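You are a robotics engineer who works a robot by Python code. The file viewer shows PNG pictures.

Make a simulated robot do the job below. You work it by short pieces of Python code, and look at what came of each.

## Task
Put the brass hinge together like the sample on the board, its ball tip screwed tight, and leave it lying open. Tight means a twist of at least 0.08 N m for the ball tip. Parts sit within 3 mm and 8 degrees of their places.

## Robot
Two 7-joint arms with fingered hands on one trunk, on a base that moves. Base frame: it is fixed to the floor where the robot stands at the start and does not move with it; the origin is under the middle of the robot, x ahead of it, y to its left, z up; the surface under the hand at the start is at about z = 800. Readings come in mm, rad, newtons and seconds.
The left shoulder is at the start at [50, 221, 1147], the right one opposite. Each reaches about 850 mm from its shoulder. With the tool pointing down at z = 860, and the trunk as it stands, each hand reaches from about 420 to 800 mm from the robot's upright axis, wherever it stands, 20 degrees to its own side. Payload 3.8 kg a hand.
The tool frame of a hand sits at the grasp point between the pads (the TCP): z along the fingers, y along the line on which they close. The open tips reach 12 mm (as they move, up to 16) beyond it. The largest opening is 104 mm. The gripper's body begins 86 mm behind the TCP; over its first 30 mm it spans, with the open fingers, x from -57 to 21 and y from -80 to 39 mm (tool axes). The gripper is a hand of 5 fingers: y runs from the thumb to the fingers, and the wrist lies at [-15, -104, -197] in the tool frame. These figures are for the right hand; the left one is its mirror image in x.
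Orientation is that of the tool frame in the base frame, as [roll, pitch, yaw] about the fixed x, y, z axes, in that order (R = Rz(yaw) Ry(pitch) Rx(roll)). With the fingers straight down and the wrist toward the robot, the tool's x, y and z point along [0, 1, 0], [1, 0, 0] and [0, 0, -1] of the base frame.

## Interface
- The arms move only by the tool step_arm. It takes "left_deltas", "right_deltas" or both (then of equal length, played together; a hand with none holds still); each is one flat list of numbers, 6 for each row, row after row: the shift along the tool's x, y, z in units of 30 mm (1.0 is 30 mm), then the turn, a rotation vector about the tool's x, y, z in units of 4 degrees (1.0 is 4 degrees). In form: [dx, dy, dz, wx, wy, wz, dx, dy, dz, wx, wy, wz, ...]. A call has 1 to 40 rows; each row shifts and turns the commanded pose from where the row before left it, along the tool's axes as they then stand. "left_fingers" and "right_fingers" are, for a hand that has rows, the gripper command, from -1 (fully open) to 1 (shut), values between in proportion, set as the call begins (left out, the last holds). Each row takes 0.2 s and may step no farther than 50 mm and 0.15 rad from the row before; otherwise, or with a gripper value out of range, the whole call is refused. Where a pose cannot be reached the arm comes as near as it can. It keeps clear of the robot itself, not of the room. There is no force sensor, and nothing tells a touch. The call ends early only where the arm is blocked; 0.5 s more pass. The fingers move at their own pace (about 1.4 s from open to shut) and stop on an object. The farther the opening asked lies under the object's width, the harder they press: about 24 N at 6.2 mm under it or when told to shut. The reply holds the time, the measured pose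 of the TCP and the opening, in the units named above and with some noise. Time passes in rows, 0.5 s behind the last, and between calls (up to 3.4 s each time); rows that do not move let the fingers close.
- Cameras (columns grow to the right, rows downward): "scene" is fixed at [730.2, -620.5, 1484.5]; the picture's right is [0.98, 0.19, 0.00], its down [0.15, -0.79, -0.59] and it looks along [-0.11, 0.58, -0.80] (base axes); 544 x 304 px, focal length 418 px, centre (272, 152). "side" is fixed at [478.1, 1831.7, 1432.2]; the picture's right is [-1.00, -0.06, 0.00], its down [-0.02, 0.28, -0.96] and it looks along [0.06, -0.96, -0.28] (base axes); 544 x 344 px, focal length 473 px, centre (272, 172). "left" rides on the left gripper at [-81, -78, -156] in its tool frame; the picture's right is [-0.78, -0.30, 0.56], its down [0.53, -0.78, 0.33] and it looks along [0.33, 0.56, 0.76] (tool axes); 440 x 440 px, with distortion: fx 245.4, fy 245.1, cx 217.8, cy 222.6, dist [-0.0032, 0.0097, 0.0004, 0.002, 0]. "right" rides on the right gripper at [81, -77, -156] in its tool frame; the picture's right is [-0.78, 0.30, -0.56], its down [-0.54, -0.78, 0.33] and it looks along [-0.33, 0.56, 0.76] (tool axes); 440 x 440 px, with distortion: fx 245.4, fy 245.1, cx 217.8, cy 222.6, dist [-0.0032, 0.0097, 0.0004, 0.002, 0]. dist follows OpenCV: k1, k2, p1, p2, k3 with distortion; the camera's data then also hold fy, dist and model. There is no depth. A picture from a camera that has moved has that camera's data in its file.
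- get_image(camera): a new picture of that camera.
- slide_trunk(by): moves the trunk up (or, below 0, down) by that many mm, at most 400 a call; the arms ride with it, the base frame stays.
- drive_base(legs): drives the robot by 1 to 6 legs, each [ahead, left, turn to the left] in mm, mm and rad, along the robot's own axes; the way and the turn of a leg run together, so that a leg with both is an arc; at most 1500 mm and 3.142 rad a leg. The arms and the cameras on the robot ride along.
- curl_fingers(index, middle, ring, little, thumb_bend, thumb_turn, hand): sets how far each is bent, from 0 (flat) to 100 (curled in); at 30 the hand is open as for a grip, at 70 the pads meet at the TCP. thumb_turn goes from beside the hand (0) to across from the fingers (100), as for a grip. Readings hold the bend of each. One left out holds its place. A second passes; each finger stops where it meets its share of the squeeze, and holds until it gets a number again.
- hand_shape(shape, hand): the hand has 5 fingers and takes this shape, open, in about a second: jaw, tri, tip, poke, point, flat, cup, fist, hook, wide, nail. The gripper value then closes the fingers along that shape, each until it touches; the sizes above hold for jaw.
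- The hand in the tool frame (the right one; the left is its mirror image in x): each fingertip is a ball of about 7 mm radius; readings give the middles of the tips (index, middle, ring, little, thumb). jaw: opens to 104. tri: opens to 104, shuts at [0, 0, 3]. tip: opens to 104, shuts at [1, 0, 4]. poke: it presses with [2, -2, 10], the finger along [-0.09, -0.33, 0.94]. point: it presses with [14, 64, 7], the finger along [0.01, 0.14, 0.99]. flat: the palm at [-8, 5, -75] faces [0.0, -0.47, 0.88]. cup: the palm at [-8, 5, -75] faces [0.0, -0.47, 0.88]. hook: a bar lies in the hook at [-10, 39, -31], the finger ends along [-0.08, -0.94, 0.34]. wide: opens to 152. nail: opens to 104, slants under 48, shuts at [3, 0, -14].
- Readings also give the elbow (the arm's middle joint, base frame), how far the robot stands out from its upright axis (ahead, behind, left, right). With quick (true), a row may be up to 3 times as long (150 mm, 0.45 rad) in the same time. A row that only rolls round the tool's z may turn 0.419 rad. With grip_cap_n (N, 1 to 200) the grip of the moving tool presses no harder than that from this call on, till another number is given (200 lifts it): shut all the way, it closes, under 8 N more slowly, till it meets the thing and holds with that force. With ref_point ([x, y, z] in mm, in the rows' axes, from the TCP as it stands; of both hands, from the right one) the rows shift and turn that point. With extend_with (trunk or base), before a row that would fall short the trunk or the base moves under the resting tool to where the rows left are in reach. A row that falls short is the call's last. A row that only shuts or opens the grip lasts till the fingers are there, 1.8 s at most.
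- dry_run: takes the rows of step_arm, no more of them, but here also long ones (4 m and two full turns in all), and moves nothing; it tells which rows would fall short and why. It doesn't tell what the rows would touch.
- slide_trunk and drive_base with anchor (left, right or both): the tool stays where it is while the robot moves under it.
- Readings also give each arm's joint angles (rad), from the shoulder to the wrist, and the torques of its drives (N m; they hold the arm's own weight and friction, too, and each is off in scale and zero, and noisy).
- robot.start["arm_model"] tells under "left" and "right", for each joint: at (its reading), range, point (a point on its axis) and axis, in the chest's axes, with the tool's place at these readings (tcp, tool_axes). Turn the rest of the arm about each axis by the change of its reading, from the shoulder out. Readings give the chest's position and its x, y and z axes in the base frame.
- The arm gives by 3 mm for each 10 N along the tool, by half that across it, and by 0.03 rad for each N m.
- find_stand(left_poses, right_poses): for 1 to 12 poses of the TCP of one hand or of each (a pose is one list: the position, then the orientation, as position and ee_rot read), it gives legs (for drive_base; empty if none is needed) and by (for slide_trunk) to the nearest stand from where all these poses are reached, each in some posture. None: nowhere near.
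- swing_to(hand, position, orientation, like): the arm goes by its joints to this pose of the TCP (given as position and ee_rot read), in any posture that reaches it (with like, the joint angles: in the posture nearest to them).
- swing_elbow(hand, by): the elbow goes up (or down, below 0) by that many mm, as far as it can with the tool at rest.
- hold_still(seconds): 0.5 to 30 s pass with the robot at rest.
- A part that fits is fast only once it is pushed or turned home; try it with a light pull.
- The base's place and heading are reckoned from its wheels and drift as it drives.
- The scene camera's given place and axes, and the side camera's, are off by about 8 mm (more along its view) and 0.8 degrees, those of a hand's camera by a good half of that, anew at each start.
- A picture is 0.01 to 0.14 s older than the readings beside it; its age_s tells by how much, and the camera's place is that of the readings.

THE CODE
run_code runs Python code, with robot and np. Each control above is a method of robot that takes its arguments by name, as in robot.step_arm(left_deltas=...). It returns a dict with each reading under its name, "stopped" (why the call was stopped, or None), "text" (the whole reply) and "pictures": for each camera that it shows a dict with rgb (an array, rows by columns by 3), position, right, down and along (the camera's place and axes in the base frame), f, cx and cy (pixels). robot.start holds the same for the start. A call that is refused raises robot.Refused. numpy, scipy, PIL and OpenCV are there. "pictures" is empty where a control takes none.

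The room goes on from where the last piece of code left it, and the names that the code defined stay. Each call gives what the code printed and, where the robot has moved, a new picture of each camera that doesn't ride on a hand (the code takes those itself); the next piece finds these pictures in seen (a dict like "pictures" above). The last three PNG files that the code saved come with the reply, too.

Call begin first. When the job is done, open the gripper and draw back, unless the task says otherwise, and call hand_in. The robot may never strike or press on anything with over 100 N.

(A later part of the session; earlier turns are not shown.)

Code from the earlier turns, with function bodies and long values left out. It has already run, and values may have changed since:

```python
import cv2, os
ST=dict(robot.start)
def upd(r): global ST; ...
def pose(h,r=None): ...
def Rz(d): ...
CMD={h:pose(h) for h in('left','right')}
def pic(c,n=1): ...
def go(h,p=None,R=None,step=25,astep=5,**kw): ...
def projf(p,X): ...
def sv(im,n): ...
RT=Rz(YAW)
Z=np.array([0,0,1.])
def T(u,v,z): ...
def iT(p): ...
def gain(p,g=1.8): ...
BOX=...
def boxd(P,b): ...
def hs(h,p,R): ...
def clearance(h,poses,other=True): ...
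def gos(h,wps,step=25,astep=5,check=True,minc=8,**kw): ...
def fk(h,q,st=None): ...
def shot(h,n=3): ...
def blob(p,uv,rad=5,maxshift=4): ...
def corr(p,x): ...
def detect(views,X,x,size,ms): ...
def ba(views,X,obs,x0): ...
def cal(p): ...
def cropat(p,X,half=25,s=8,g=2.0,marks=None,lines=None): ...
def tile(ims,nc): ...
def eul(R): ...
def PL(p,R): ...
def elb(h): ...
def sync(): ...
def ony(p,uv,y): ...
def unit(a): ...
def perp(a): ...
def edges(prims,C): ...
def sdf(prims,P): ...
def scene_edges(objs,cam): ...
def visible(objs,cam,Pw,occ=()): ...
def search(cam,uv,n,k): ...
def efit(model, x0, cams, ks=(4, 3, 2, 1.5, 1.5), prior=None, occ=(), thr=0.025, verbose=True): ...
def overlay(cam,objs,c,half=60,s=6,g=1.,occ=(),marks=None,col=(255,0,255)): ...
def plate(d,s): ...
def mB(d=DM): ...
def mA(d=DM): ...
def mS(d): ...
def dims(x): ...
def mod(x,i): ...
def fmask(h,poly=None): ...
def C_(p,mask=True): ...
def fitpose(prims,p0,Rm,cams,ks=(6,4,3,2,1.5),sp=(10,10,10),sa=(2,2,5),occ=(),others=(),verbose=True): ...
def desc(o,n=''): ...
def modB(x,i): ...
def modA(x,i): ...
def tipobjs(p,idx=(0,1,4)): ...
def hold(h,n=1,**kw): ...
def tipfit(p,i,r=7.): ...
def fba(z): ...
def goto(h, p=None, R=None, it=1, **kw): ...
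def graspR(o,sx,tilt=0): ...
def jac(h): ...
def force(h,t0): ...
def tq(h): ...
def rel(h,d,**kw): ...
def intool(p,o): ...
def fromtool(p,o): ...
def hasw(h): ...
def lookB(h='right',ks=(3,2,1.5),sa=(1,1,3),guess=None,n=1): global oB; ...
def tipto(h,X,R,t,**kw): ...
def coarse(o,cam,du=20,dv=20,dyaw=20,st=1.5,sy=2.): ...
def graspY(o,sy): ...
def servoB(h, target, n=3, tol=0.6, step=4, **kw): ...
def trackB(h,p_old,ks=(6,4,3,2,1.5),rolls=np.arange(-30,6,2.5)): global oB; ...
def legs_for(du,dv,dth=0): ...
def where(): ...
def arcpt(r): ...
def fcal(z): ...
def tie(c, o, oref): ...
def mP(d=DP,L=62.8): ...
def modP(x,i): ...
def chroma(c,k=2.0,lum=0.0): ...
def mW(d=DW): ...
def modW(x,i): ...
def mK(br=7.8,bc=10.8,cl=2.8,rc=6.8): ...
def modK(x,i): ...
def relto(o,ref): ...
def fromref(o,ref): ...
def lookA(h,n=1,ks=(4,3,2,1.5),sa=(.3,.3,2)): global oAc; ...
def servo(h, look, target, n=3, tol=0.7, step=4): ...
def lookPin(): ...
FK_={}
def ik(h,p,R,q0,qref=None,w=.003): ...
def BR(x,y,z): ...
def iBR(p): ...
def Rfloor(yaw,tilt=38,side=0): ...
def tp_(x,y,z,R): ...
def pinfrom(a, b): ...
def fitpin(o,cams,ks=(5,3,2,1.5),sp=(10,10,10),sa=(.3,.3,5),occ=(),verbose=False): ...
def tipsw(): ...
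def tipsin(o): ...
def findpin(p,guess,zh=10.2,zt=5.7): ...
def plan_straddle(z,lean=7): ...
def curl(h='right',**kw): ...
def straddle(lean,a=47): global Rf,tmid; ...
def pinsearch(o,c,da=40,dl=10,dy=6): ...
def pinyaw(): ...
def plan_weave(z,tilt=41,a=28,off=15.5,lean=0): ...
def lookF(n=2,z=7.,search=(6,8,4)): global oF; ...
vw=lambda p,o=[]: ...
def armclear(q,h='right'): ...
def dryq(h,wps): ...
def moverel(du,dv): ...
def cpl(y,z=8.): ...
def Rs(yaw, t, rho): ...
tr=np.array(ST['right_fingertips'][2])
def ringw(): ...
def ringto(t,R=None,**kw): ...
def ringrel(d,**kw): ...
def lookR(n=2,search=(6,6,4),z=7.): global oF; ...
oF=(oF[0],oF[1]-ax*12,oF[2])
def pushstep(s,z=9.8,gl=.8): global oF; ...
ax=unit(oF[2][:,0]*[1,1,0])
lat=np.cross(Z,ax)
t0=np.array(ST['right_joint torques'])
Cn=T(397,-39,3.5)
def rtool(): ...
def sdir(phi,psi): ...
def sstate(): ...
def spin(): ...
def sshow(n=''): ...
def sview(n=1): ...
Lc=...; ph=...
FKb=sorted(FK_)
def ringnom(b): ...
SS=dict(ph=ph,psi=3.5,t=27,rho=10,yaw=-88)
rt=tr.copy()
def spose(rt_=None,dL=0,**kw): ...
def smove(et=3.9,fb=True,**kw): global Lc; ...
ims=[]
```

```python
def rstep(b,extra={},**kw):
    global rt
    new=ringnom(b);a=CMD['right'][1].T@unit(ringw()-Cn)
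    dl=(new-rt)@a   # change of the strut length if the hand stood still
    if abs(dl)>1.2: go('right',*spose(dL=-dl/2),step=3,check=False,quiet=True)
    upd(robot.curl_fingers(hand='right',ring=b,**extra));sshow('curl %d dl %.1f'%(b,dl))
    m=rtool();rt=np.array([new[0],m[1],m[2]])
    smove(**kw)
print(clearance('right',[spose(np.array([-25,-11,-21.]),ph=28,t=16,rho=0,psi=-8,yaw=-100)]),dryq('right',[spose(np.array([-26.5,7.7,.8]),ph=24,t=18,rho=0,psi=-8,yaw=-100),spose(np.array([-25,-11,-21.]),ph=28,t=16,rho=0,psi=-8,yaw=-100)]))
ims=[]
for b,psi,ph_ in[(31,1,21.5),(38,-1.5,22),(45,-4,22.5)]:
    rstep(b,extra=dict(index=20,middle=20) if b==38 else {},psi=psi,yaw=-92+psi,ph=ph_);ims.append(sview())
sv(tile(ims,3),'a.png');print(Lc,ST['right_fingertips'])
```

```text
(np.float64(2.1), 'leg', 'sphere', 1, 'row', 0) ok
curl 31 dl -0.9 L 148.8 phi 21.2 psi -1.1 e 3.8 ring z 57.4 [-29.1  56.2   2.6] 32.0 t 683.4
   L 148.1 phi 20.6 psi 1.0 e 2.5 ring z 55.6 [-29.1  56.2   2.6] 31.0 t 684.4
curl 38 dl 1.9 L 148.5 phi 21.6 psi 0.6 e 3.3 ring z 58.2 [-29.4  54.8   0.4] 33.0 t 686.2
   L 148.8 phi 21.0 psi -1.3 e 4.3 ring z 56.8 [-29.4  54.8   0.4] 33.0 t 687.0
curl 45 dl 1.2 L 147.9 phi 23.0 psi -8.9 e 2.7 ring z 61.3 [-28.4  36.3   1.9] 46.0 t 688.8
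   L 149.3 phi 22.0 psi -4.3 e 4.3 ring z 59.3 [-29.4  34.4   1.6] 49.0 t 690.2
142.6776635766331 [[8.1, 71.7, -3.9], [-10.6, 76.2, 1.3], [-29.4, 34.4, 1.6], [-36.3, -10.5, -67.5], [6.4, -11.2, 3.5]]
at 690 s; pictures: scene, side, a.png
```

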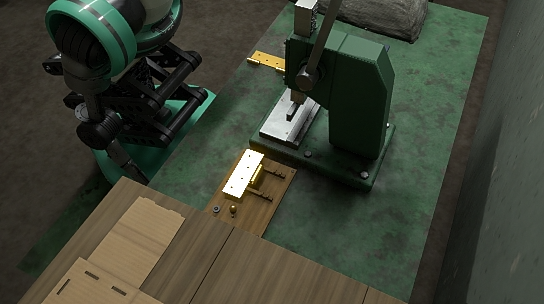

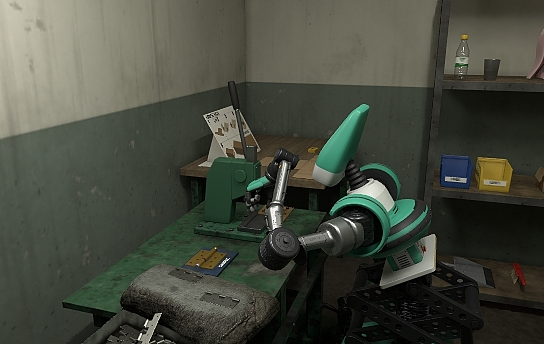

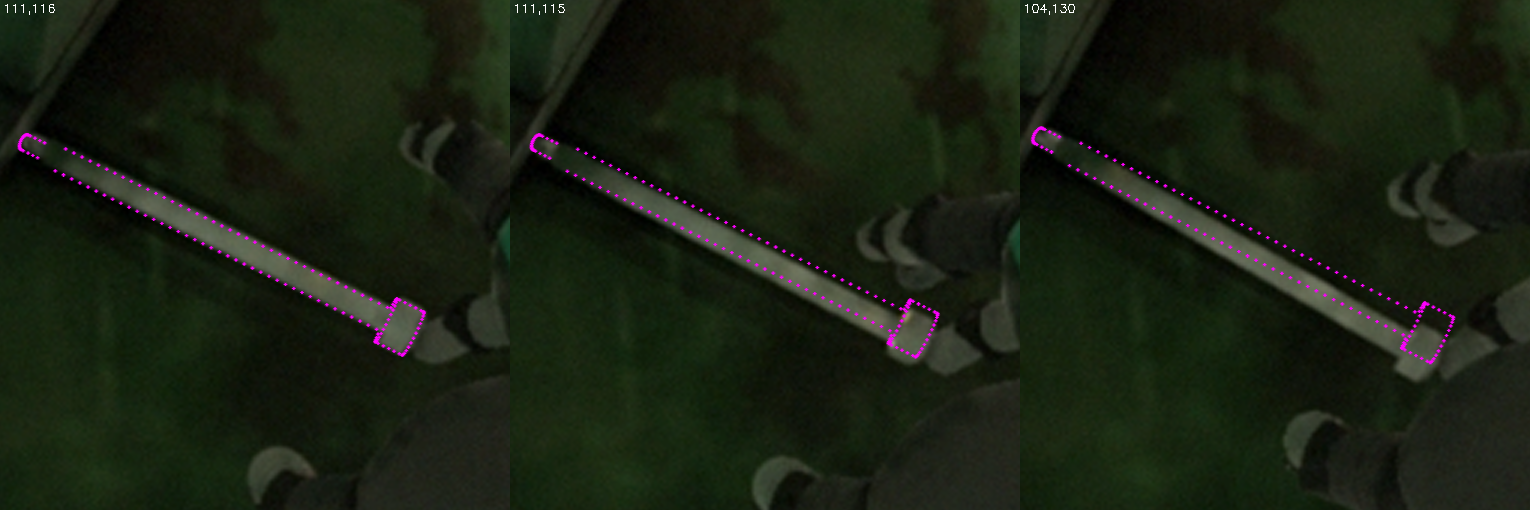

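```python
p=shot('right',3);sshow()
c=C_(p,False)
im=cropat(p,ringw()+unit(Cn-ringw())*15,45,10,3.0,marks=list(tipsw()))
sv(im,'a.png');print(ST['right_fingertips'],ST['right_bend'])
```

```text
L 149.2 phi 22.0 psi -4.3 e 4.3 ring z 59.3 [-29.4  34.4   1.6] 49.0 t 690.7
[[8.1, 71.7, -3.9], [-10.6, 76.2, 1.3], [-29.4, 34.4, 1.6], [-36.3, -10.5, -67.5], [6.4, -11.2, 3.5]] [20.0, 20.0, 49.0, 100.0, 69.0, 98.0]
at 691 s; pictures: scene, side, a.png
```

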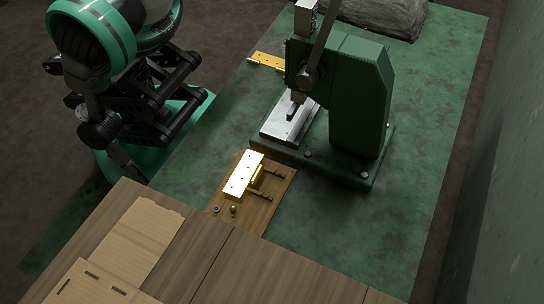

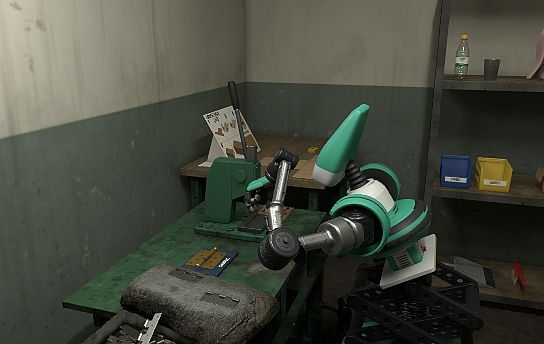

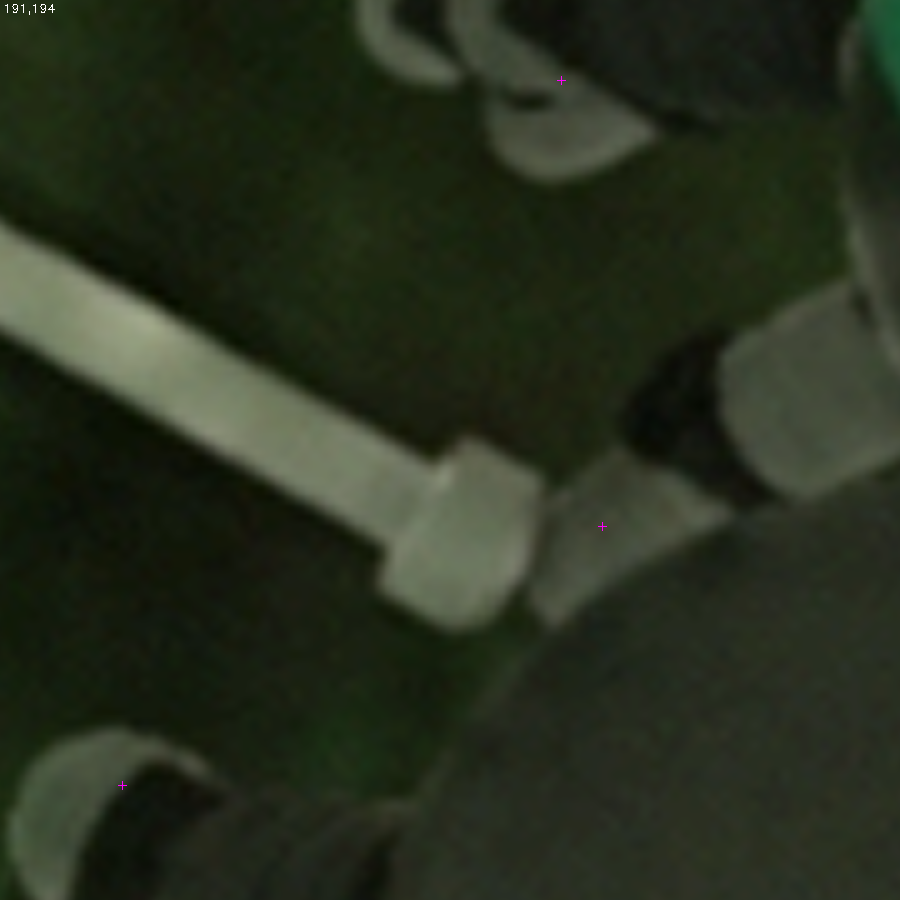

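```python
for cfg in [dict(ph=25,t=16,rho=0,psi=-6,yaw=-93),dict(ph=25,t=16,rho=0,psi=-10,yaw=-97),dict(ph=24,t=16,rho=0,psi=-12,yaw=-97),dict(ph=25,t=14,rho=-3,psi=-10,yaw=-94),dict(ph=26,t=14,rho=-3,psi=-12,yaw=-96)]:
    ps=spose(np.array([-25,-11,-21.]),**cfg);q,_,_=ik('right',*ps,np.array(ST['right_joint angles']));pts=fk('right',q)[2]
    print(cfg,clearance('right',[ps])[:3],dryq('right',[ps]),round(np.linalg.norm(pts[5]-pts[1]),1))
upd(robot.curl_fingers(hand='right',thumb_bend=45));sshow('thumb')
ims=[]
for b,psi,ph_,t_,rho_ in[(55,-6,23,19,1),(61,-8,23.5,18,0),(67,-10,24,17,-1)]:
    rstep(b,psi=psi,yaw=-91+psi*.5,ph=ph_,t=t_,rho=rho_);ims.append(sview())
sv(tile(ims,3),'a.png');print(Lc,ST['right_fingertips'])
```

```text
{'ph': 25, 't': 16, 'rho': 0, 'psi': -6, 'yaw': -93} (np.float64(12.6), 'leg', 'sphere') ok 622.9
{'ph': 25, 't': 16, 'rho': 0, 'psi': -10, 'yaw': -97} (np.float64(12.3), 'leg', 'sphere') ok 622.9
{'ph': 24, 't': 16, 'rho': 0, 'psi': -12, 'yaw': -97} (np.float64(16.4), 'leg', 'sphere') ('1', 'row 1: the arm is stretched; short by 4.0 mm and 0.0 rad') 622.9
{'ph': 25, 't': 14, 'rho': -3, 'psi': -10, 'yaw': -94} (np.float64(18.5), 'leg', 'sphere') ('1', 'row 1: the arm is stretched; short by 5.0 mm and 0.017 rad') 622.9
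{'ph': 26, 't': 14, 'rho': -3, 'psi': -12, 'yaw': -96} (np.float64(17.9), 'leg', 'sphere') ok 622.9
thumb L 149.2 phi 22.0 psi -4.3 e 4.2 ring z 59.3 [-29.4  34.4   1.6] 49.0 t 691.5
curl 55 dl 1.2 L 148.6 phi 24.3 psi -9.2 e 2.7 ring z 64.8 [-27.5  21.8  -0.7] 60.0 t 692.4
   L 145.6 phi 22.2 psi -6.8 e 2.8 ring z 58.6 [-26.6  21.7  -0.8] 60.0 t 693.7
curl 61 dl 0.1 L 147.2 phi 22.5 psi -5.5 e 4.1 ring z 59.8 [-26.7  22.9  -1.6] 59.0 t 695.0
   L 147.4 phi 23.2 psi -10.0 e 4.3 ring z 61.6 [-26.2  18.1  -1.9] 64.0 t 695.9
curl 67 dl 1.5 L 148.8 phi 23.5 psi -12.9 e 4.9 ring z 62.8 [-27.   11.8   0. ] 67.0 t 697.6
   L 145.5 phi 23.5 psi -10.4 e 2.6 ring z 61.5 [-26.5  10.2  -0.5] 69.0 t 698.7
141.63317427950312 [[8.1, 71.7, -3.9], [-10.6, 76.2, 1.3], [-26.5, 10.2, -0.5], [-36.3, -10.5, -67.5], [3.3, -41.0, 2.6]]
at 699 s; pictures: scene, side, a.png
```

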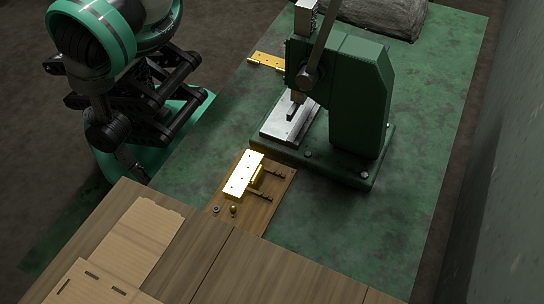

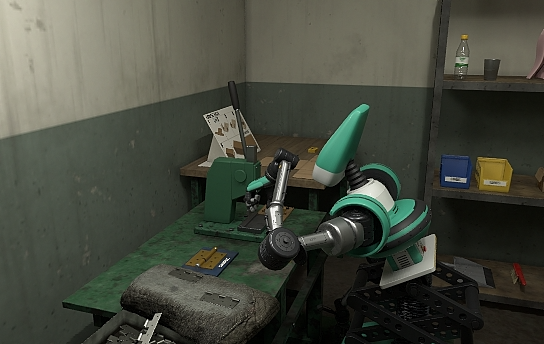

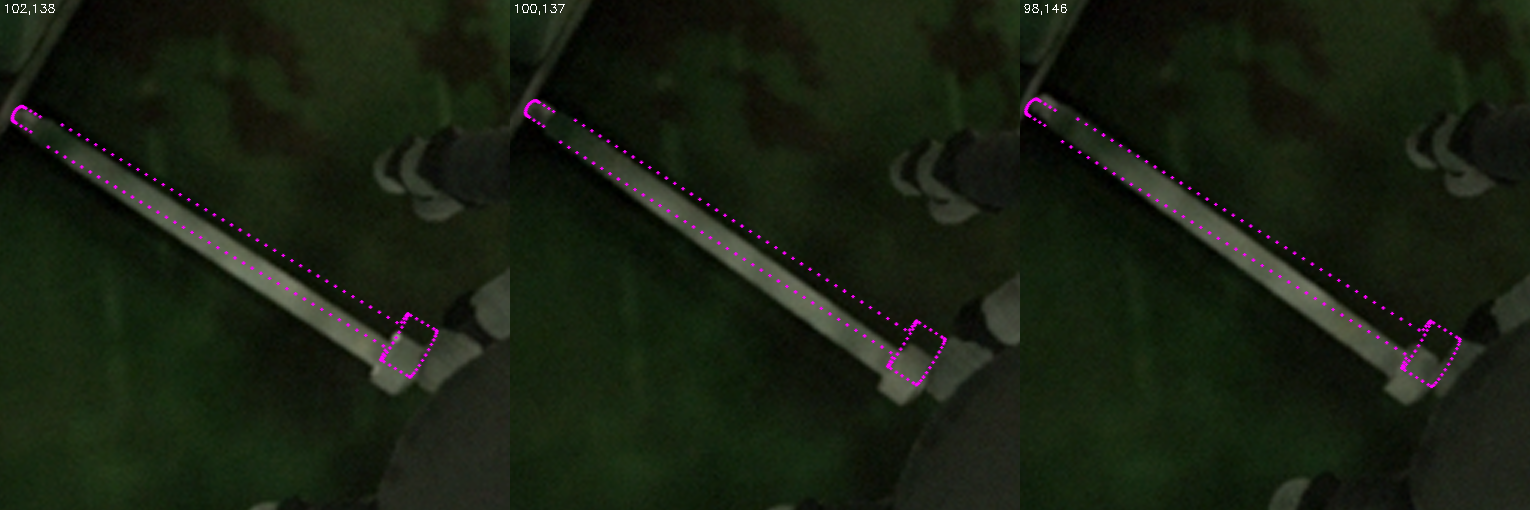

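```python
def spin2(C,ph,psi):
    x=sdir(ph,psi);y=unit(np.cross(Z,x));return (mP(),C+x*69.8,np.array([x,y,np.cross(x,y)]).T)
def sfit(p,starts=((0,0),(-2,0),(0,-2),(-2,-2),(-3.5,0),(0,-3.5))):
    c=C_(p,False);L,ph,ps_,e=sstate();out=[]
    for d in starts:
        f=lambda y,_:[spin2(Cn+RT@y[:3],ph+d[0]+y[3],ps_+d[1]+y[4])]
        y=efit(f,np.zeros(5),[c],ks=(4,3,2,1.5),prior=lambda y:y/np.array([1.5,2.5,.5,4,4]));o=f(y,0)[0]
        out.append(o);print(d,y.round(1),'ring in pin',tipsin(o)[2])
    return out
p=shot('right',4);sshow()
os_=sfit(p);o=os_[3]
sv(tile([overlay(C_(p,False),[o],o[1]+o[2][:,0]*10,75,6,3.),cropat(p,ringw()+unit(Cn-ringw())*15,45,10,3.0,marks=list(tipsw()))],2),'a.png')
```

```text
L 146.1 phi 22.7 psi -10.5 e 0.8 ring z 59.8 [-30.1  11.1   1.3] 66.0 t 702.1
fit n 139 med 0.32 inl 0.92 x [ 1.948 -1.142  0.063  2.1   -4.047] sd [0.132 0.135 0.22  0.941 0.269]
(0, 0) [ 1.9 -1.1  0.1  2.1 -4. ] ring in pin [77.9  8.9 -6.2]
fit n 140 med 0.34 inl 0.91 x [ 1.906 -1.153  0.121  3.413 -3.886] sd [0.142 0.136 0.225 0.901 0.255]
(-2, 0) [ 1.9 -1.2  0.1  3.4 -3.9] ring in pin [77.9  8.5 -4.5]
fit n 139 med 0.32 inl 0.91 x [ 1.945 -1.157  0.059  2.318 -2.115] sd [0.132 0.134 0.218 0.969 0.276]
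(0, -2) [ 1.9 -1.2  0.1  2.3 -2.1] ring in pin [77.9  9.1 -6.7]
fit n 139 med 0.33 inl 0.92 x [ 1.918 -1.114  0.114  3.601 -1.92 ] sd [0.139 0.136 0.223 0.913 0.26 ]
(-2, -2) [ 1.9 -1.1  0.1  3.6 -1.9] ring in pin [77.9  8.6 -4.9]
fit n 140 med 0.33 inl 0.9 x [ 1.892 -1.099  0.14   4.437 -3.747] sd [0.151 0.139 0.228 0.873 0.249]
(-3.5, 0) [ 1.9 -1.1  0.1  4.4 -3.7] ring in pin [77.9  8.2 -3.2]
fit n 140 med 0.32 inl 0.92 x [ 1.921 -1.194  0.054  2.792 -0.762] sd [0.131 0.134 0.216 0.985 0.283]
(0, -3.5) [ 1.9 -1.2  0.1  2.8 -0.8] ring in pin [77.8  9.4 -7.9]
at 702 s; pictures: scene, side, a.png
```

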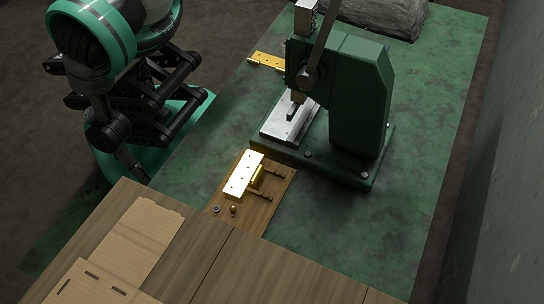

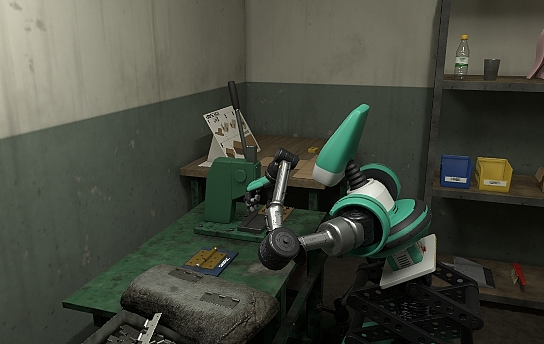

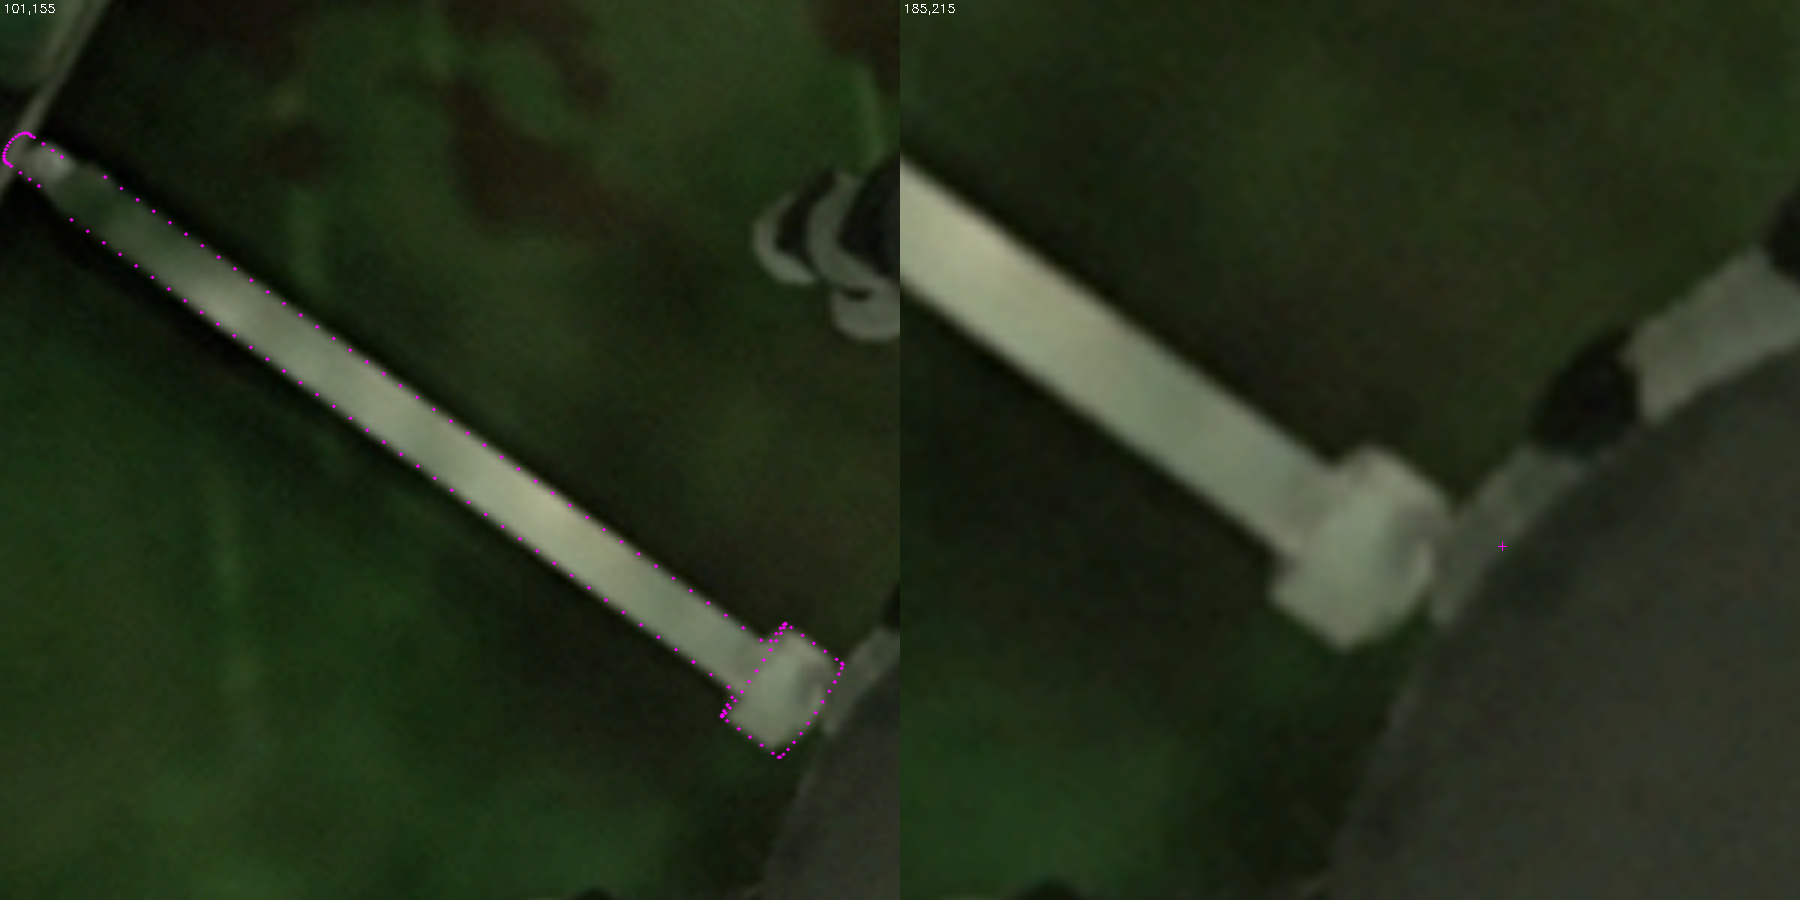

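```python
def fine(b,**kw):
    global rt,Lc
    new=ringnom(b);a=CMD['right'][1].T@unit(ringw()-Cn);dl=(new-rt)@a
    if dl>.5: go('right',*spose(dL=-min(dl,2.)),step=3,check=False,quiet=True)
    upd(robot.curl_fingers(hand='right',ring=b));sshow('curl %d dl %.1f'%(b,dl))
    m=rtool();rt=np.array([ringnom(ST['right_bend'][2])[0],m[1],m[2]])
    SS.update(kw);ps=spose();c=clearance('right',[ps])
    if c[0]<3 and c[1]!='floor': raise Exception(str(c))
    go('right',*ps,step=3,astep=1.5,check=False,quiet=True);sshow('  ')
    if sstate()[0]<141.8: raise Exception('lost')
Lc=140.6
ims=[]
try:
    for b,ph_ in[(71,24.5),(73,25),(75,25.3)]:
        fine(b,ph=ph_,psi=-8,yaw=-97,t=16,rho=-1);ims.append(sview())
finally:
    ims.append(sview());sv(tile(ims,2),'a.png');print(ST['right_fingertips'])
```

```text
curl 71 dl 1.3 L 141.5 phi 25.5 psi -13.1 e -0.1 ring z 64.4 [-26.1   3.1  -2.8] 72.0 t 703.7
   L 139.2 phi 23.3 psi -7.2 e -1.0 ring z 58.6 [-26.5   5.   -1.8] 71.0 t 705.1
[[8.1, 71.7, -3.9], [-10.6, 76.2, 1.3], [-26.5, 5.0, -1.8], [-36.3, -10.5, -67.5], [3.3, -41.0, 2.6]]
Traceback (most recent call last):
  File "code107", line 16, in <module>
    fine(b,ph=ph_,psi=-8,yaw=-97,t=16,rho=-1);ims.append(sview())
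    ~~~~^^^^^^^^^^^^^^^^^^^^^^^^^^^^^^^^^^^^^
  File "code107", line 11, in fine
    if sstate()[0]<141.8: raise Exception('lost')
                          ^^^^^^^^^^^^^^^^^^^^^^^
Exception: lost
at 705 s; pictures: scene, side, a.png
```

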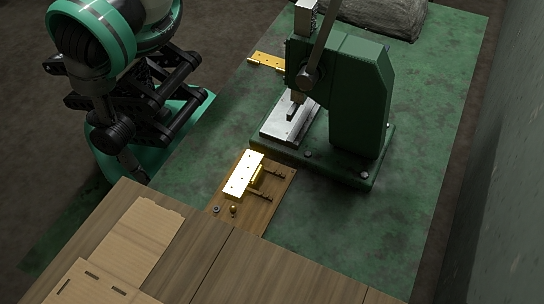

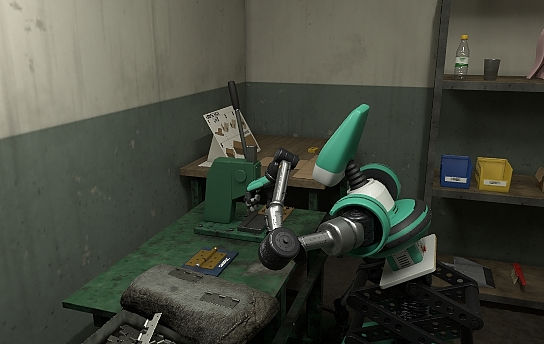

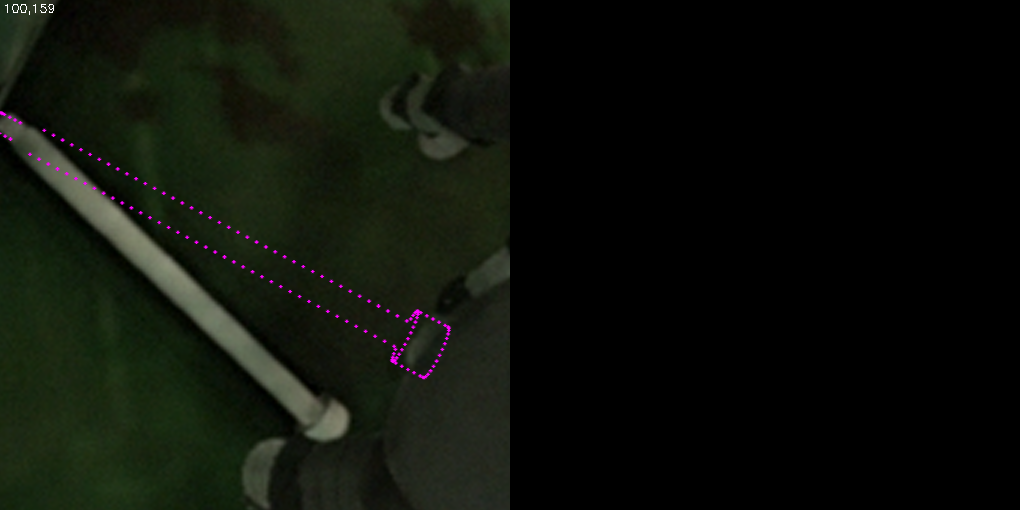

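```python
sync();rel('right',[-25,0,25])
RINGF={};INDF={}
for b in(70,72,74,76,78,80,82,84):
    upd(robot.curl_fingers(hand='right',ring=b,index=b if b>70 else 70));
    if b==70: upd(robot.hold_still(seconds=2.5))
    RINGF[b]=ST['right_fingertips'][2];INDF[b]=ST['right_fingertips'][0];print(b,ST['right_bend'][:3],RINGF[b],INDF[b])
upd(robot.curl_fingers(hand='right',ring=15,index=15,middle=100,thumb_bend=45));upd(robot.hold_still(seconds=3.5))
print(ST['right_bend'],ST['right_fingertips'])
oF=spin2(Cn+T(0,0,1),1.9,-25)
p=lookR(3,search=(15,20,15))
sv(tile([overlay(C_(p,False),[oF],oF[1],90,5,2.2),cv2.resize(gain(p,2.2)['rgb'],None,fx=2,fy=2,interpolation=cv2.INTER_CUBIC)],2),'a.png')
```

```text
right pos [257.4 -89.3  84. ] err [-0.052  1.33   1.1  ] aerr [0.043 0.106 0.057] w 98.6 q [ 0.209  0.208 -0.178  0.956 -0.297 -0.757  2.149] t 706.0
70 [69.0, 20.0, 70.0] [-27.2, 7.2, 0.5] [5.4, 7.3, 3.5]
72 [72.0, 20.0, 72.0] [-27.4, 2.9, -3.4] [4.9, 2.5, 2.1]
74 [74.0, 20.0, 74.0] [-26.8, -1.1, -7.3] [4.3, -1.5, -2.3]
76 [76.0, 20.0, 76.0] [-26.0, -5.6, -10.9] [5.2, -6.5, -4.9]
78 [78.0, 20.0, 78.0] [-26.7, -8.7, -14.9] [5.2, -9.1, -8.8]
80 [80.0, 20.0, 80.0] [-25.0, -11.3, -20.1] [5.1, -11.7, -14.2]
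82 [82.0, 20.0, 82.0] [-24.7, -14.2, -25.0] [4.7, -14.0, -18.5]
84 [84.0, 20.0, 84.0] [-24.6, -15.9, -28.5] [4.3, -15.4, -23.6]
[15.0, 99.0, 15.0, 100.0, 58.0, 97.0] [[8.6, 80.2, -7.8], [-9.6, -7.7, -57.1], [-30.4, 79.8, -9.1], [-36.3, -10.5, -67.5], [3.3, -41.0, 2.6]]
  pin score 4.44
  pin tip [395.  -40.4   4.7] yaw 159.9 ring in pin [ 67.4 107.3  61.7] z [141.5  70.9] ring tool [-30.4, 79.8, -9.1] t 721.2
at 721 s; pictures: scene, side, a.png
```

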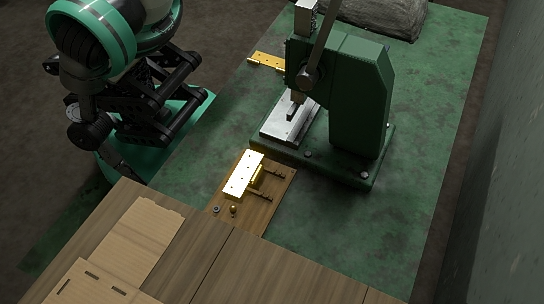

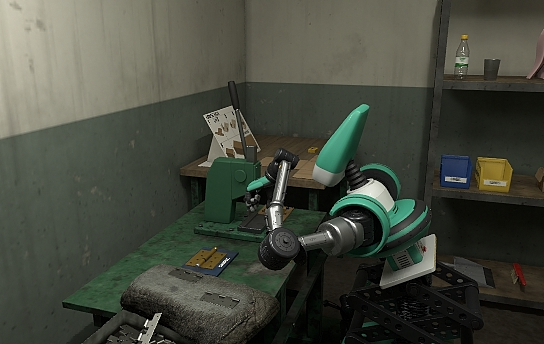

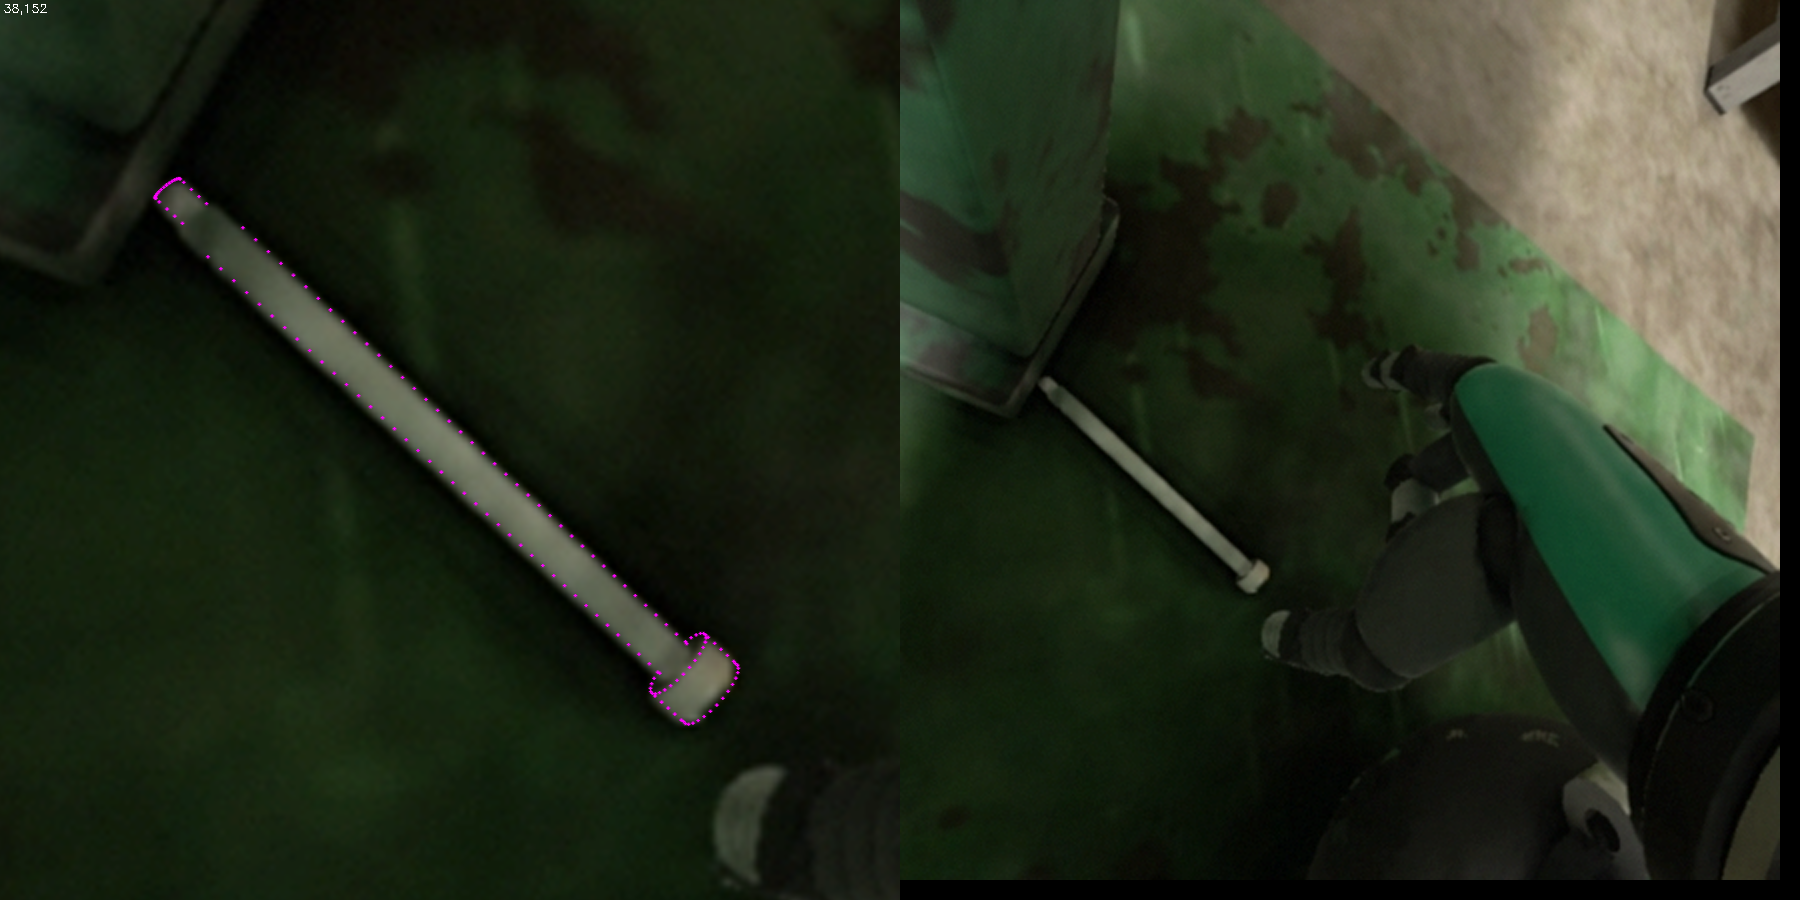

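```python
tips=np.array(ST['right_fingertips']);tc=(tips[0]+tips[2])/2
piv=oF[1]+oF[2][:,0]*22;piv[2]=0;y0=pinyaw()-90-49;print(iT(piv),y0)
# turn the hand first, at the present stance
c0=BR(228,-352,85)
gos('right',[(c0-Rfloor(yw,t_)@tc,Rfloor(yw,t_)) for yw,t_ in zip(np.linspace(-95,y0,6),[25,40,40,40,40,40])],25,6);elb('right')
b=iBR(piv);moverel(b[0]-243,b[1]+332);elb('right');elb('left');print(iBR(piv))
R=Rfloor(y0,40)
goto('right',piv+[0,0,45]-R@tc,R);elb('right')
p=lookF(3,search=(12,12,6))
sv(tile([overlay(C_(p,False),[oF],oF[1],90,5,2.2)],1),'a.png')
```

```text
[308.813  -8.819   0.   ] 20.889160560750895
right pos [ 155.1 -105.1  131.6] err [0.234 0.574 1.65 ] aerr [-0.066  0.077  0.196] w 106.0 q [ 0.281  0.838 -0.956  1.227  0.552 -0.482  0.286] t 726.4
right shoulder [168.  83. 869.] elbow [ 129. -118.  659.] wrist [226. -58. 350.] arm clearance (101.3, 'bar')
base [ 63.7 319.    0. ] -15.01
right shoulder [217. 102. 869.] elbow [179. -99. 659.] wrist [276. -39. 350.] arm clearance (54.8, 'bar')
left shoulder [218. 544. 870.] elbow [395. 778. 878.] wrist [ 456.  514. 1064.] arm clearance (29.1, 'bag')
[ 245.16  -327.729    0.   ]
right pos [228.9 -83.4  89. ] err [ 0.374  1.048 -0.95 ] aerr [-0.015  0.14   0.081] w 106.0 q [ 0.407  0.649 -1.007  0.946  0.625 -0.431  0.162] t 729.3
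right shoulder [217. 102. 869.] elbow [199. -55. 622.] wrist [292. -18. 308.] arm clearance (49.8, 'bar')
  pin score 2.77
  pin p [330.26 -17.66   7.  ] yaw 159.95 pitch 1.91 roll 0.00
  tips in pin [[38.4, -16.1, 36.1], [55.0, 20.8, 129.1], [11.9, 12.8, 37.1]] z [ 44.4 137.9  44.5] [15.0, 100.0, 15.0]
at 730 s; pictures: scene, side, a.png
```

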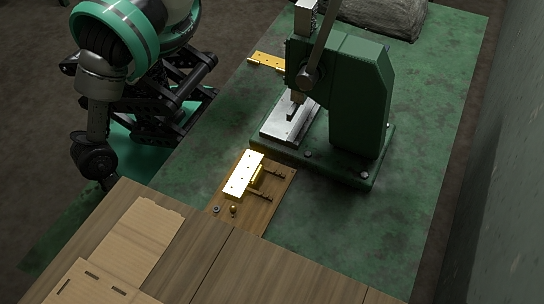

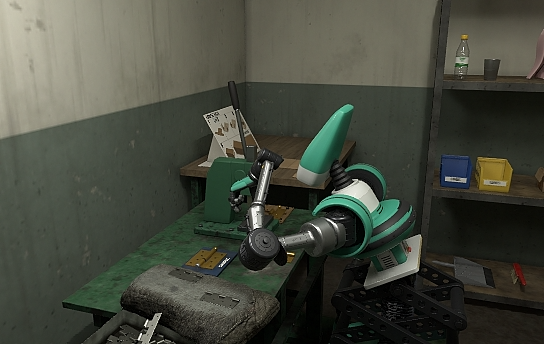

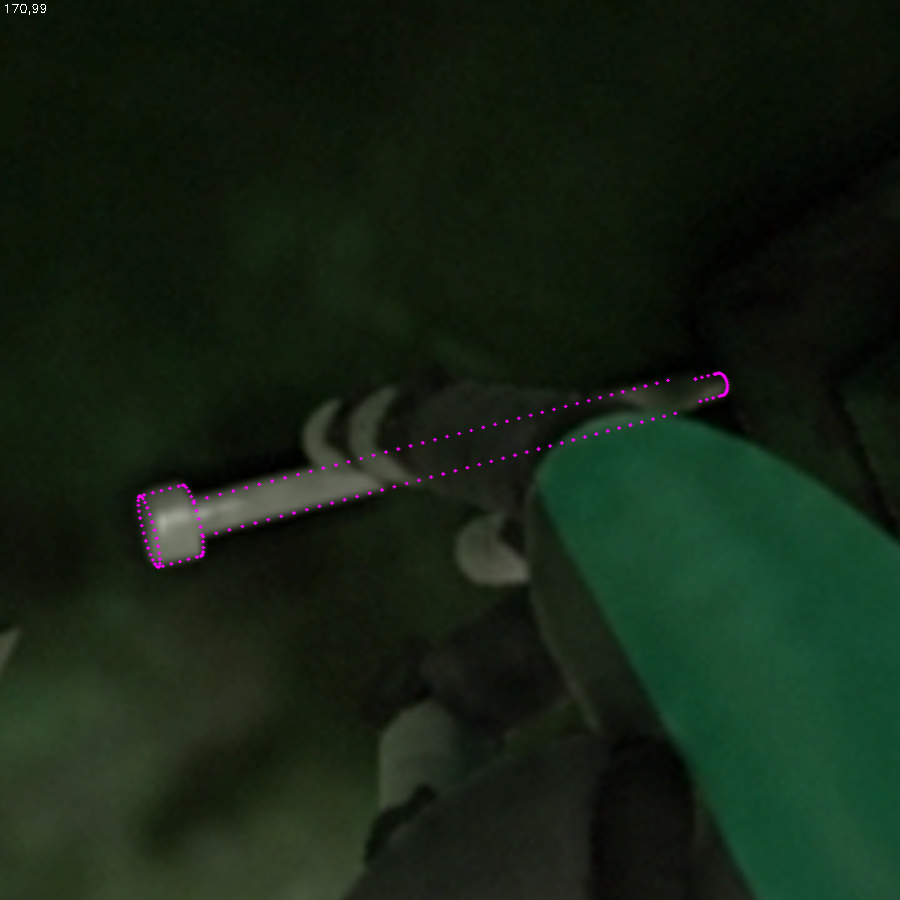

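```python
piv=oF[1]+oF[2][:,0]*24;piv[2]=0;piv0=piv.copy();print(iT(piv))
goto('right',*cpl(y0,20),check=False,step=10);print(tipsin(oF)[[0,2]])
go('right',*cpl(y0,9),check=False,step=5);print(tipsw()[[0,2],2])
wps=[]
for f in np.linspace(0,1,7)[1:]:
    piv=piv0+T(-7,-13,0)*f;wps.append(cpl(y0+24*f,8.8))
gos('right',wps,check=False,astep=2.5,step=3)
oF=(oF[0],piv+Rz(13)@(oF[1]-piv0),Rz(13)@oF[2])
p=lookR(2,search=(10,8,10));print(tipsin(oF)[[0,2]])
sv(tile([overlay(C_(p,False),[oF],oF[1],90,5,2.2)],1),'a.png')
```

```text
[307.73   -9.441   0.   ]
right pos [227.9 -83.8  66.1] err [0.581 0.968 1.15 ] aerr [-0.026  0.254  0.024] w 106.0 q [ 0.482  0.538 -1.059  0.71   0.784 -0.342 -0.003] t 731.4
[[ 38.2 -15.4  13.1]
 [ 11.7  13.5  14.1]]
right pos [225.7 -83.6  56. ] err [-1.619  1.168  2.05 ] aerr [-0.032  0.311  0.024] w 106.0 q [ 0.522  0.466 -1.084  0.56   0.935 -0.295 -0.161] t 732.3
[11.154 11.311]
right pos [ 220.7 -123.5   53.4] err [-0.702 -0.194 -0.35 ] aerr [-0.013  0.023 -0.198] w 104.9 q [ 0.565  0.452 -1.176  0.456  1.168 -0.232 -0.744] t 736.3
  pin score 2.79
  pin tip [395.9 -22.8   4.7] yaw 179.3 ring in pin [12.8 13.9  1.3] z [102.6   8.8] ring tool [-29.2, 79.3, -7.9] t 736.8
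[[ 39.8 -11.5   0.8]
 [ 12.8  13.9   1.3]]
at 737 s; pictures: scene, side, a.png
```

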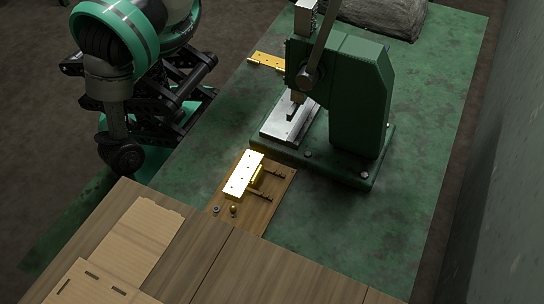

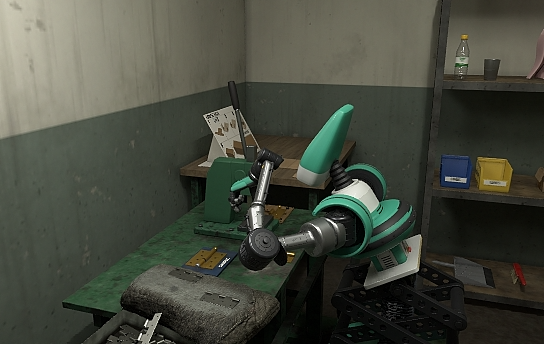

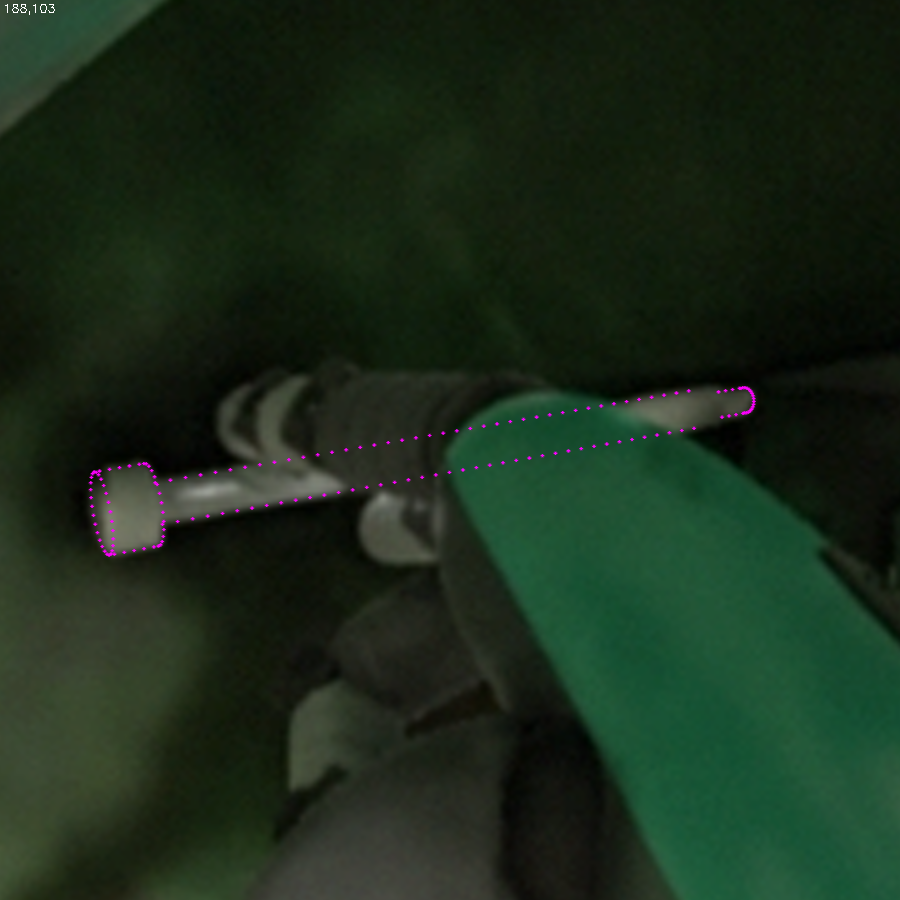

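```python
piv0=piv.copy();y1=y0+24;wps=[]
for f in np.linspace(0,1,5)[1:]:
    piv=piv0+T(-1,-8,0)*f;wps.append(cpl(y1-7*f,8.8))
gos('right',wps,check=False,astep=2.5,step=2.5);y1-=7
oF=(oF[0],oF[1]+T(0,-6,0),oF[2])
p=lookR(2,search=(6,8,8));print(tipsin(oF)[[0,2]])
sv(tile([overlay(C_(p,False),[oF],oF[1],90,5,3)],1),'a.png')
```

```text
right pos [ 214.2 -122.2   54.3] err [-1.737  0.686  0.55 ] aerr [ 0.02   0.099 -0.074] w 105.8 q [ 0.552  0.454 -1.131  0.443  1.229 -0.239 -0.726] t 738.0
  pin score 2.66
  pin tip [397.8 -27.3   4.8] yaw 181.8 ring in pin [18.5 15.4  1.8] z [103.2   9.4] ring tool [-30.3, 80.2, -8.8] t 738.5
[[ 42.6 -14.3   1.4]
 [ 18.5  15.4   1.8]]
at 739 s; pictures: scene, side, a.png
```

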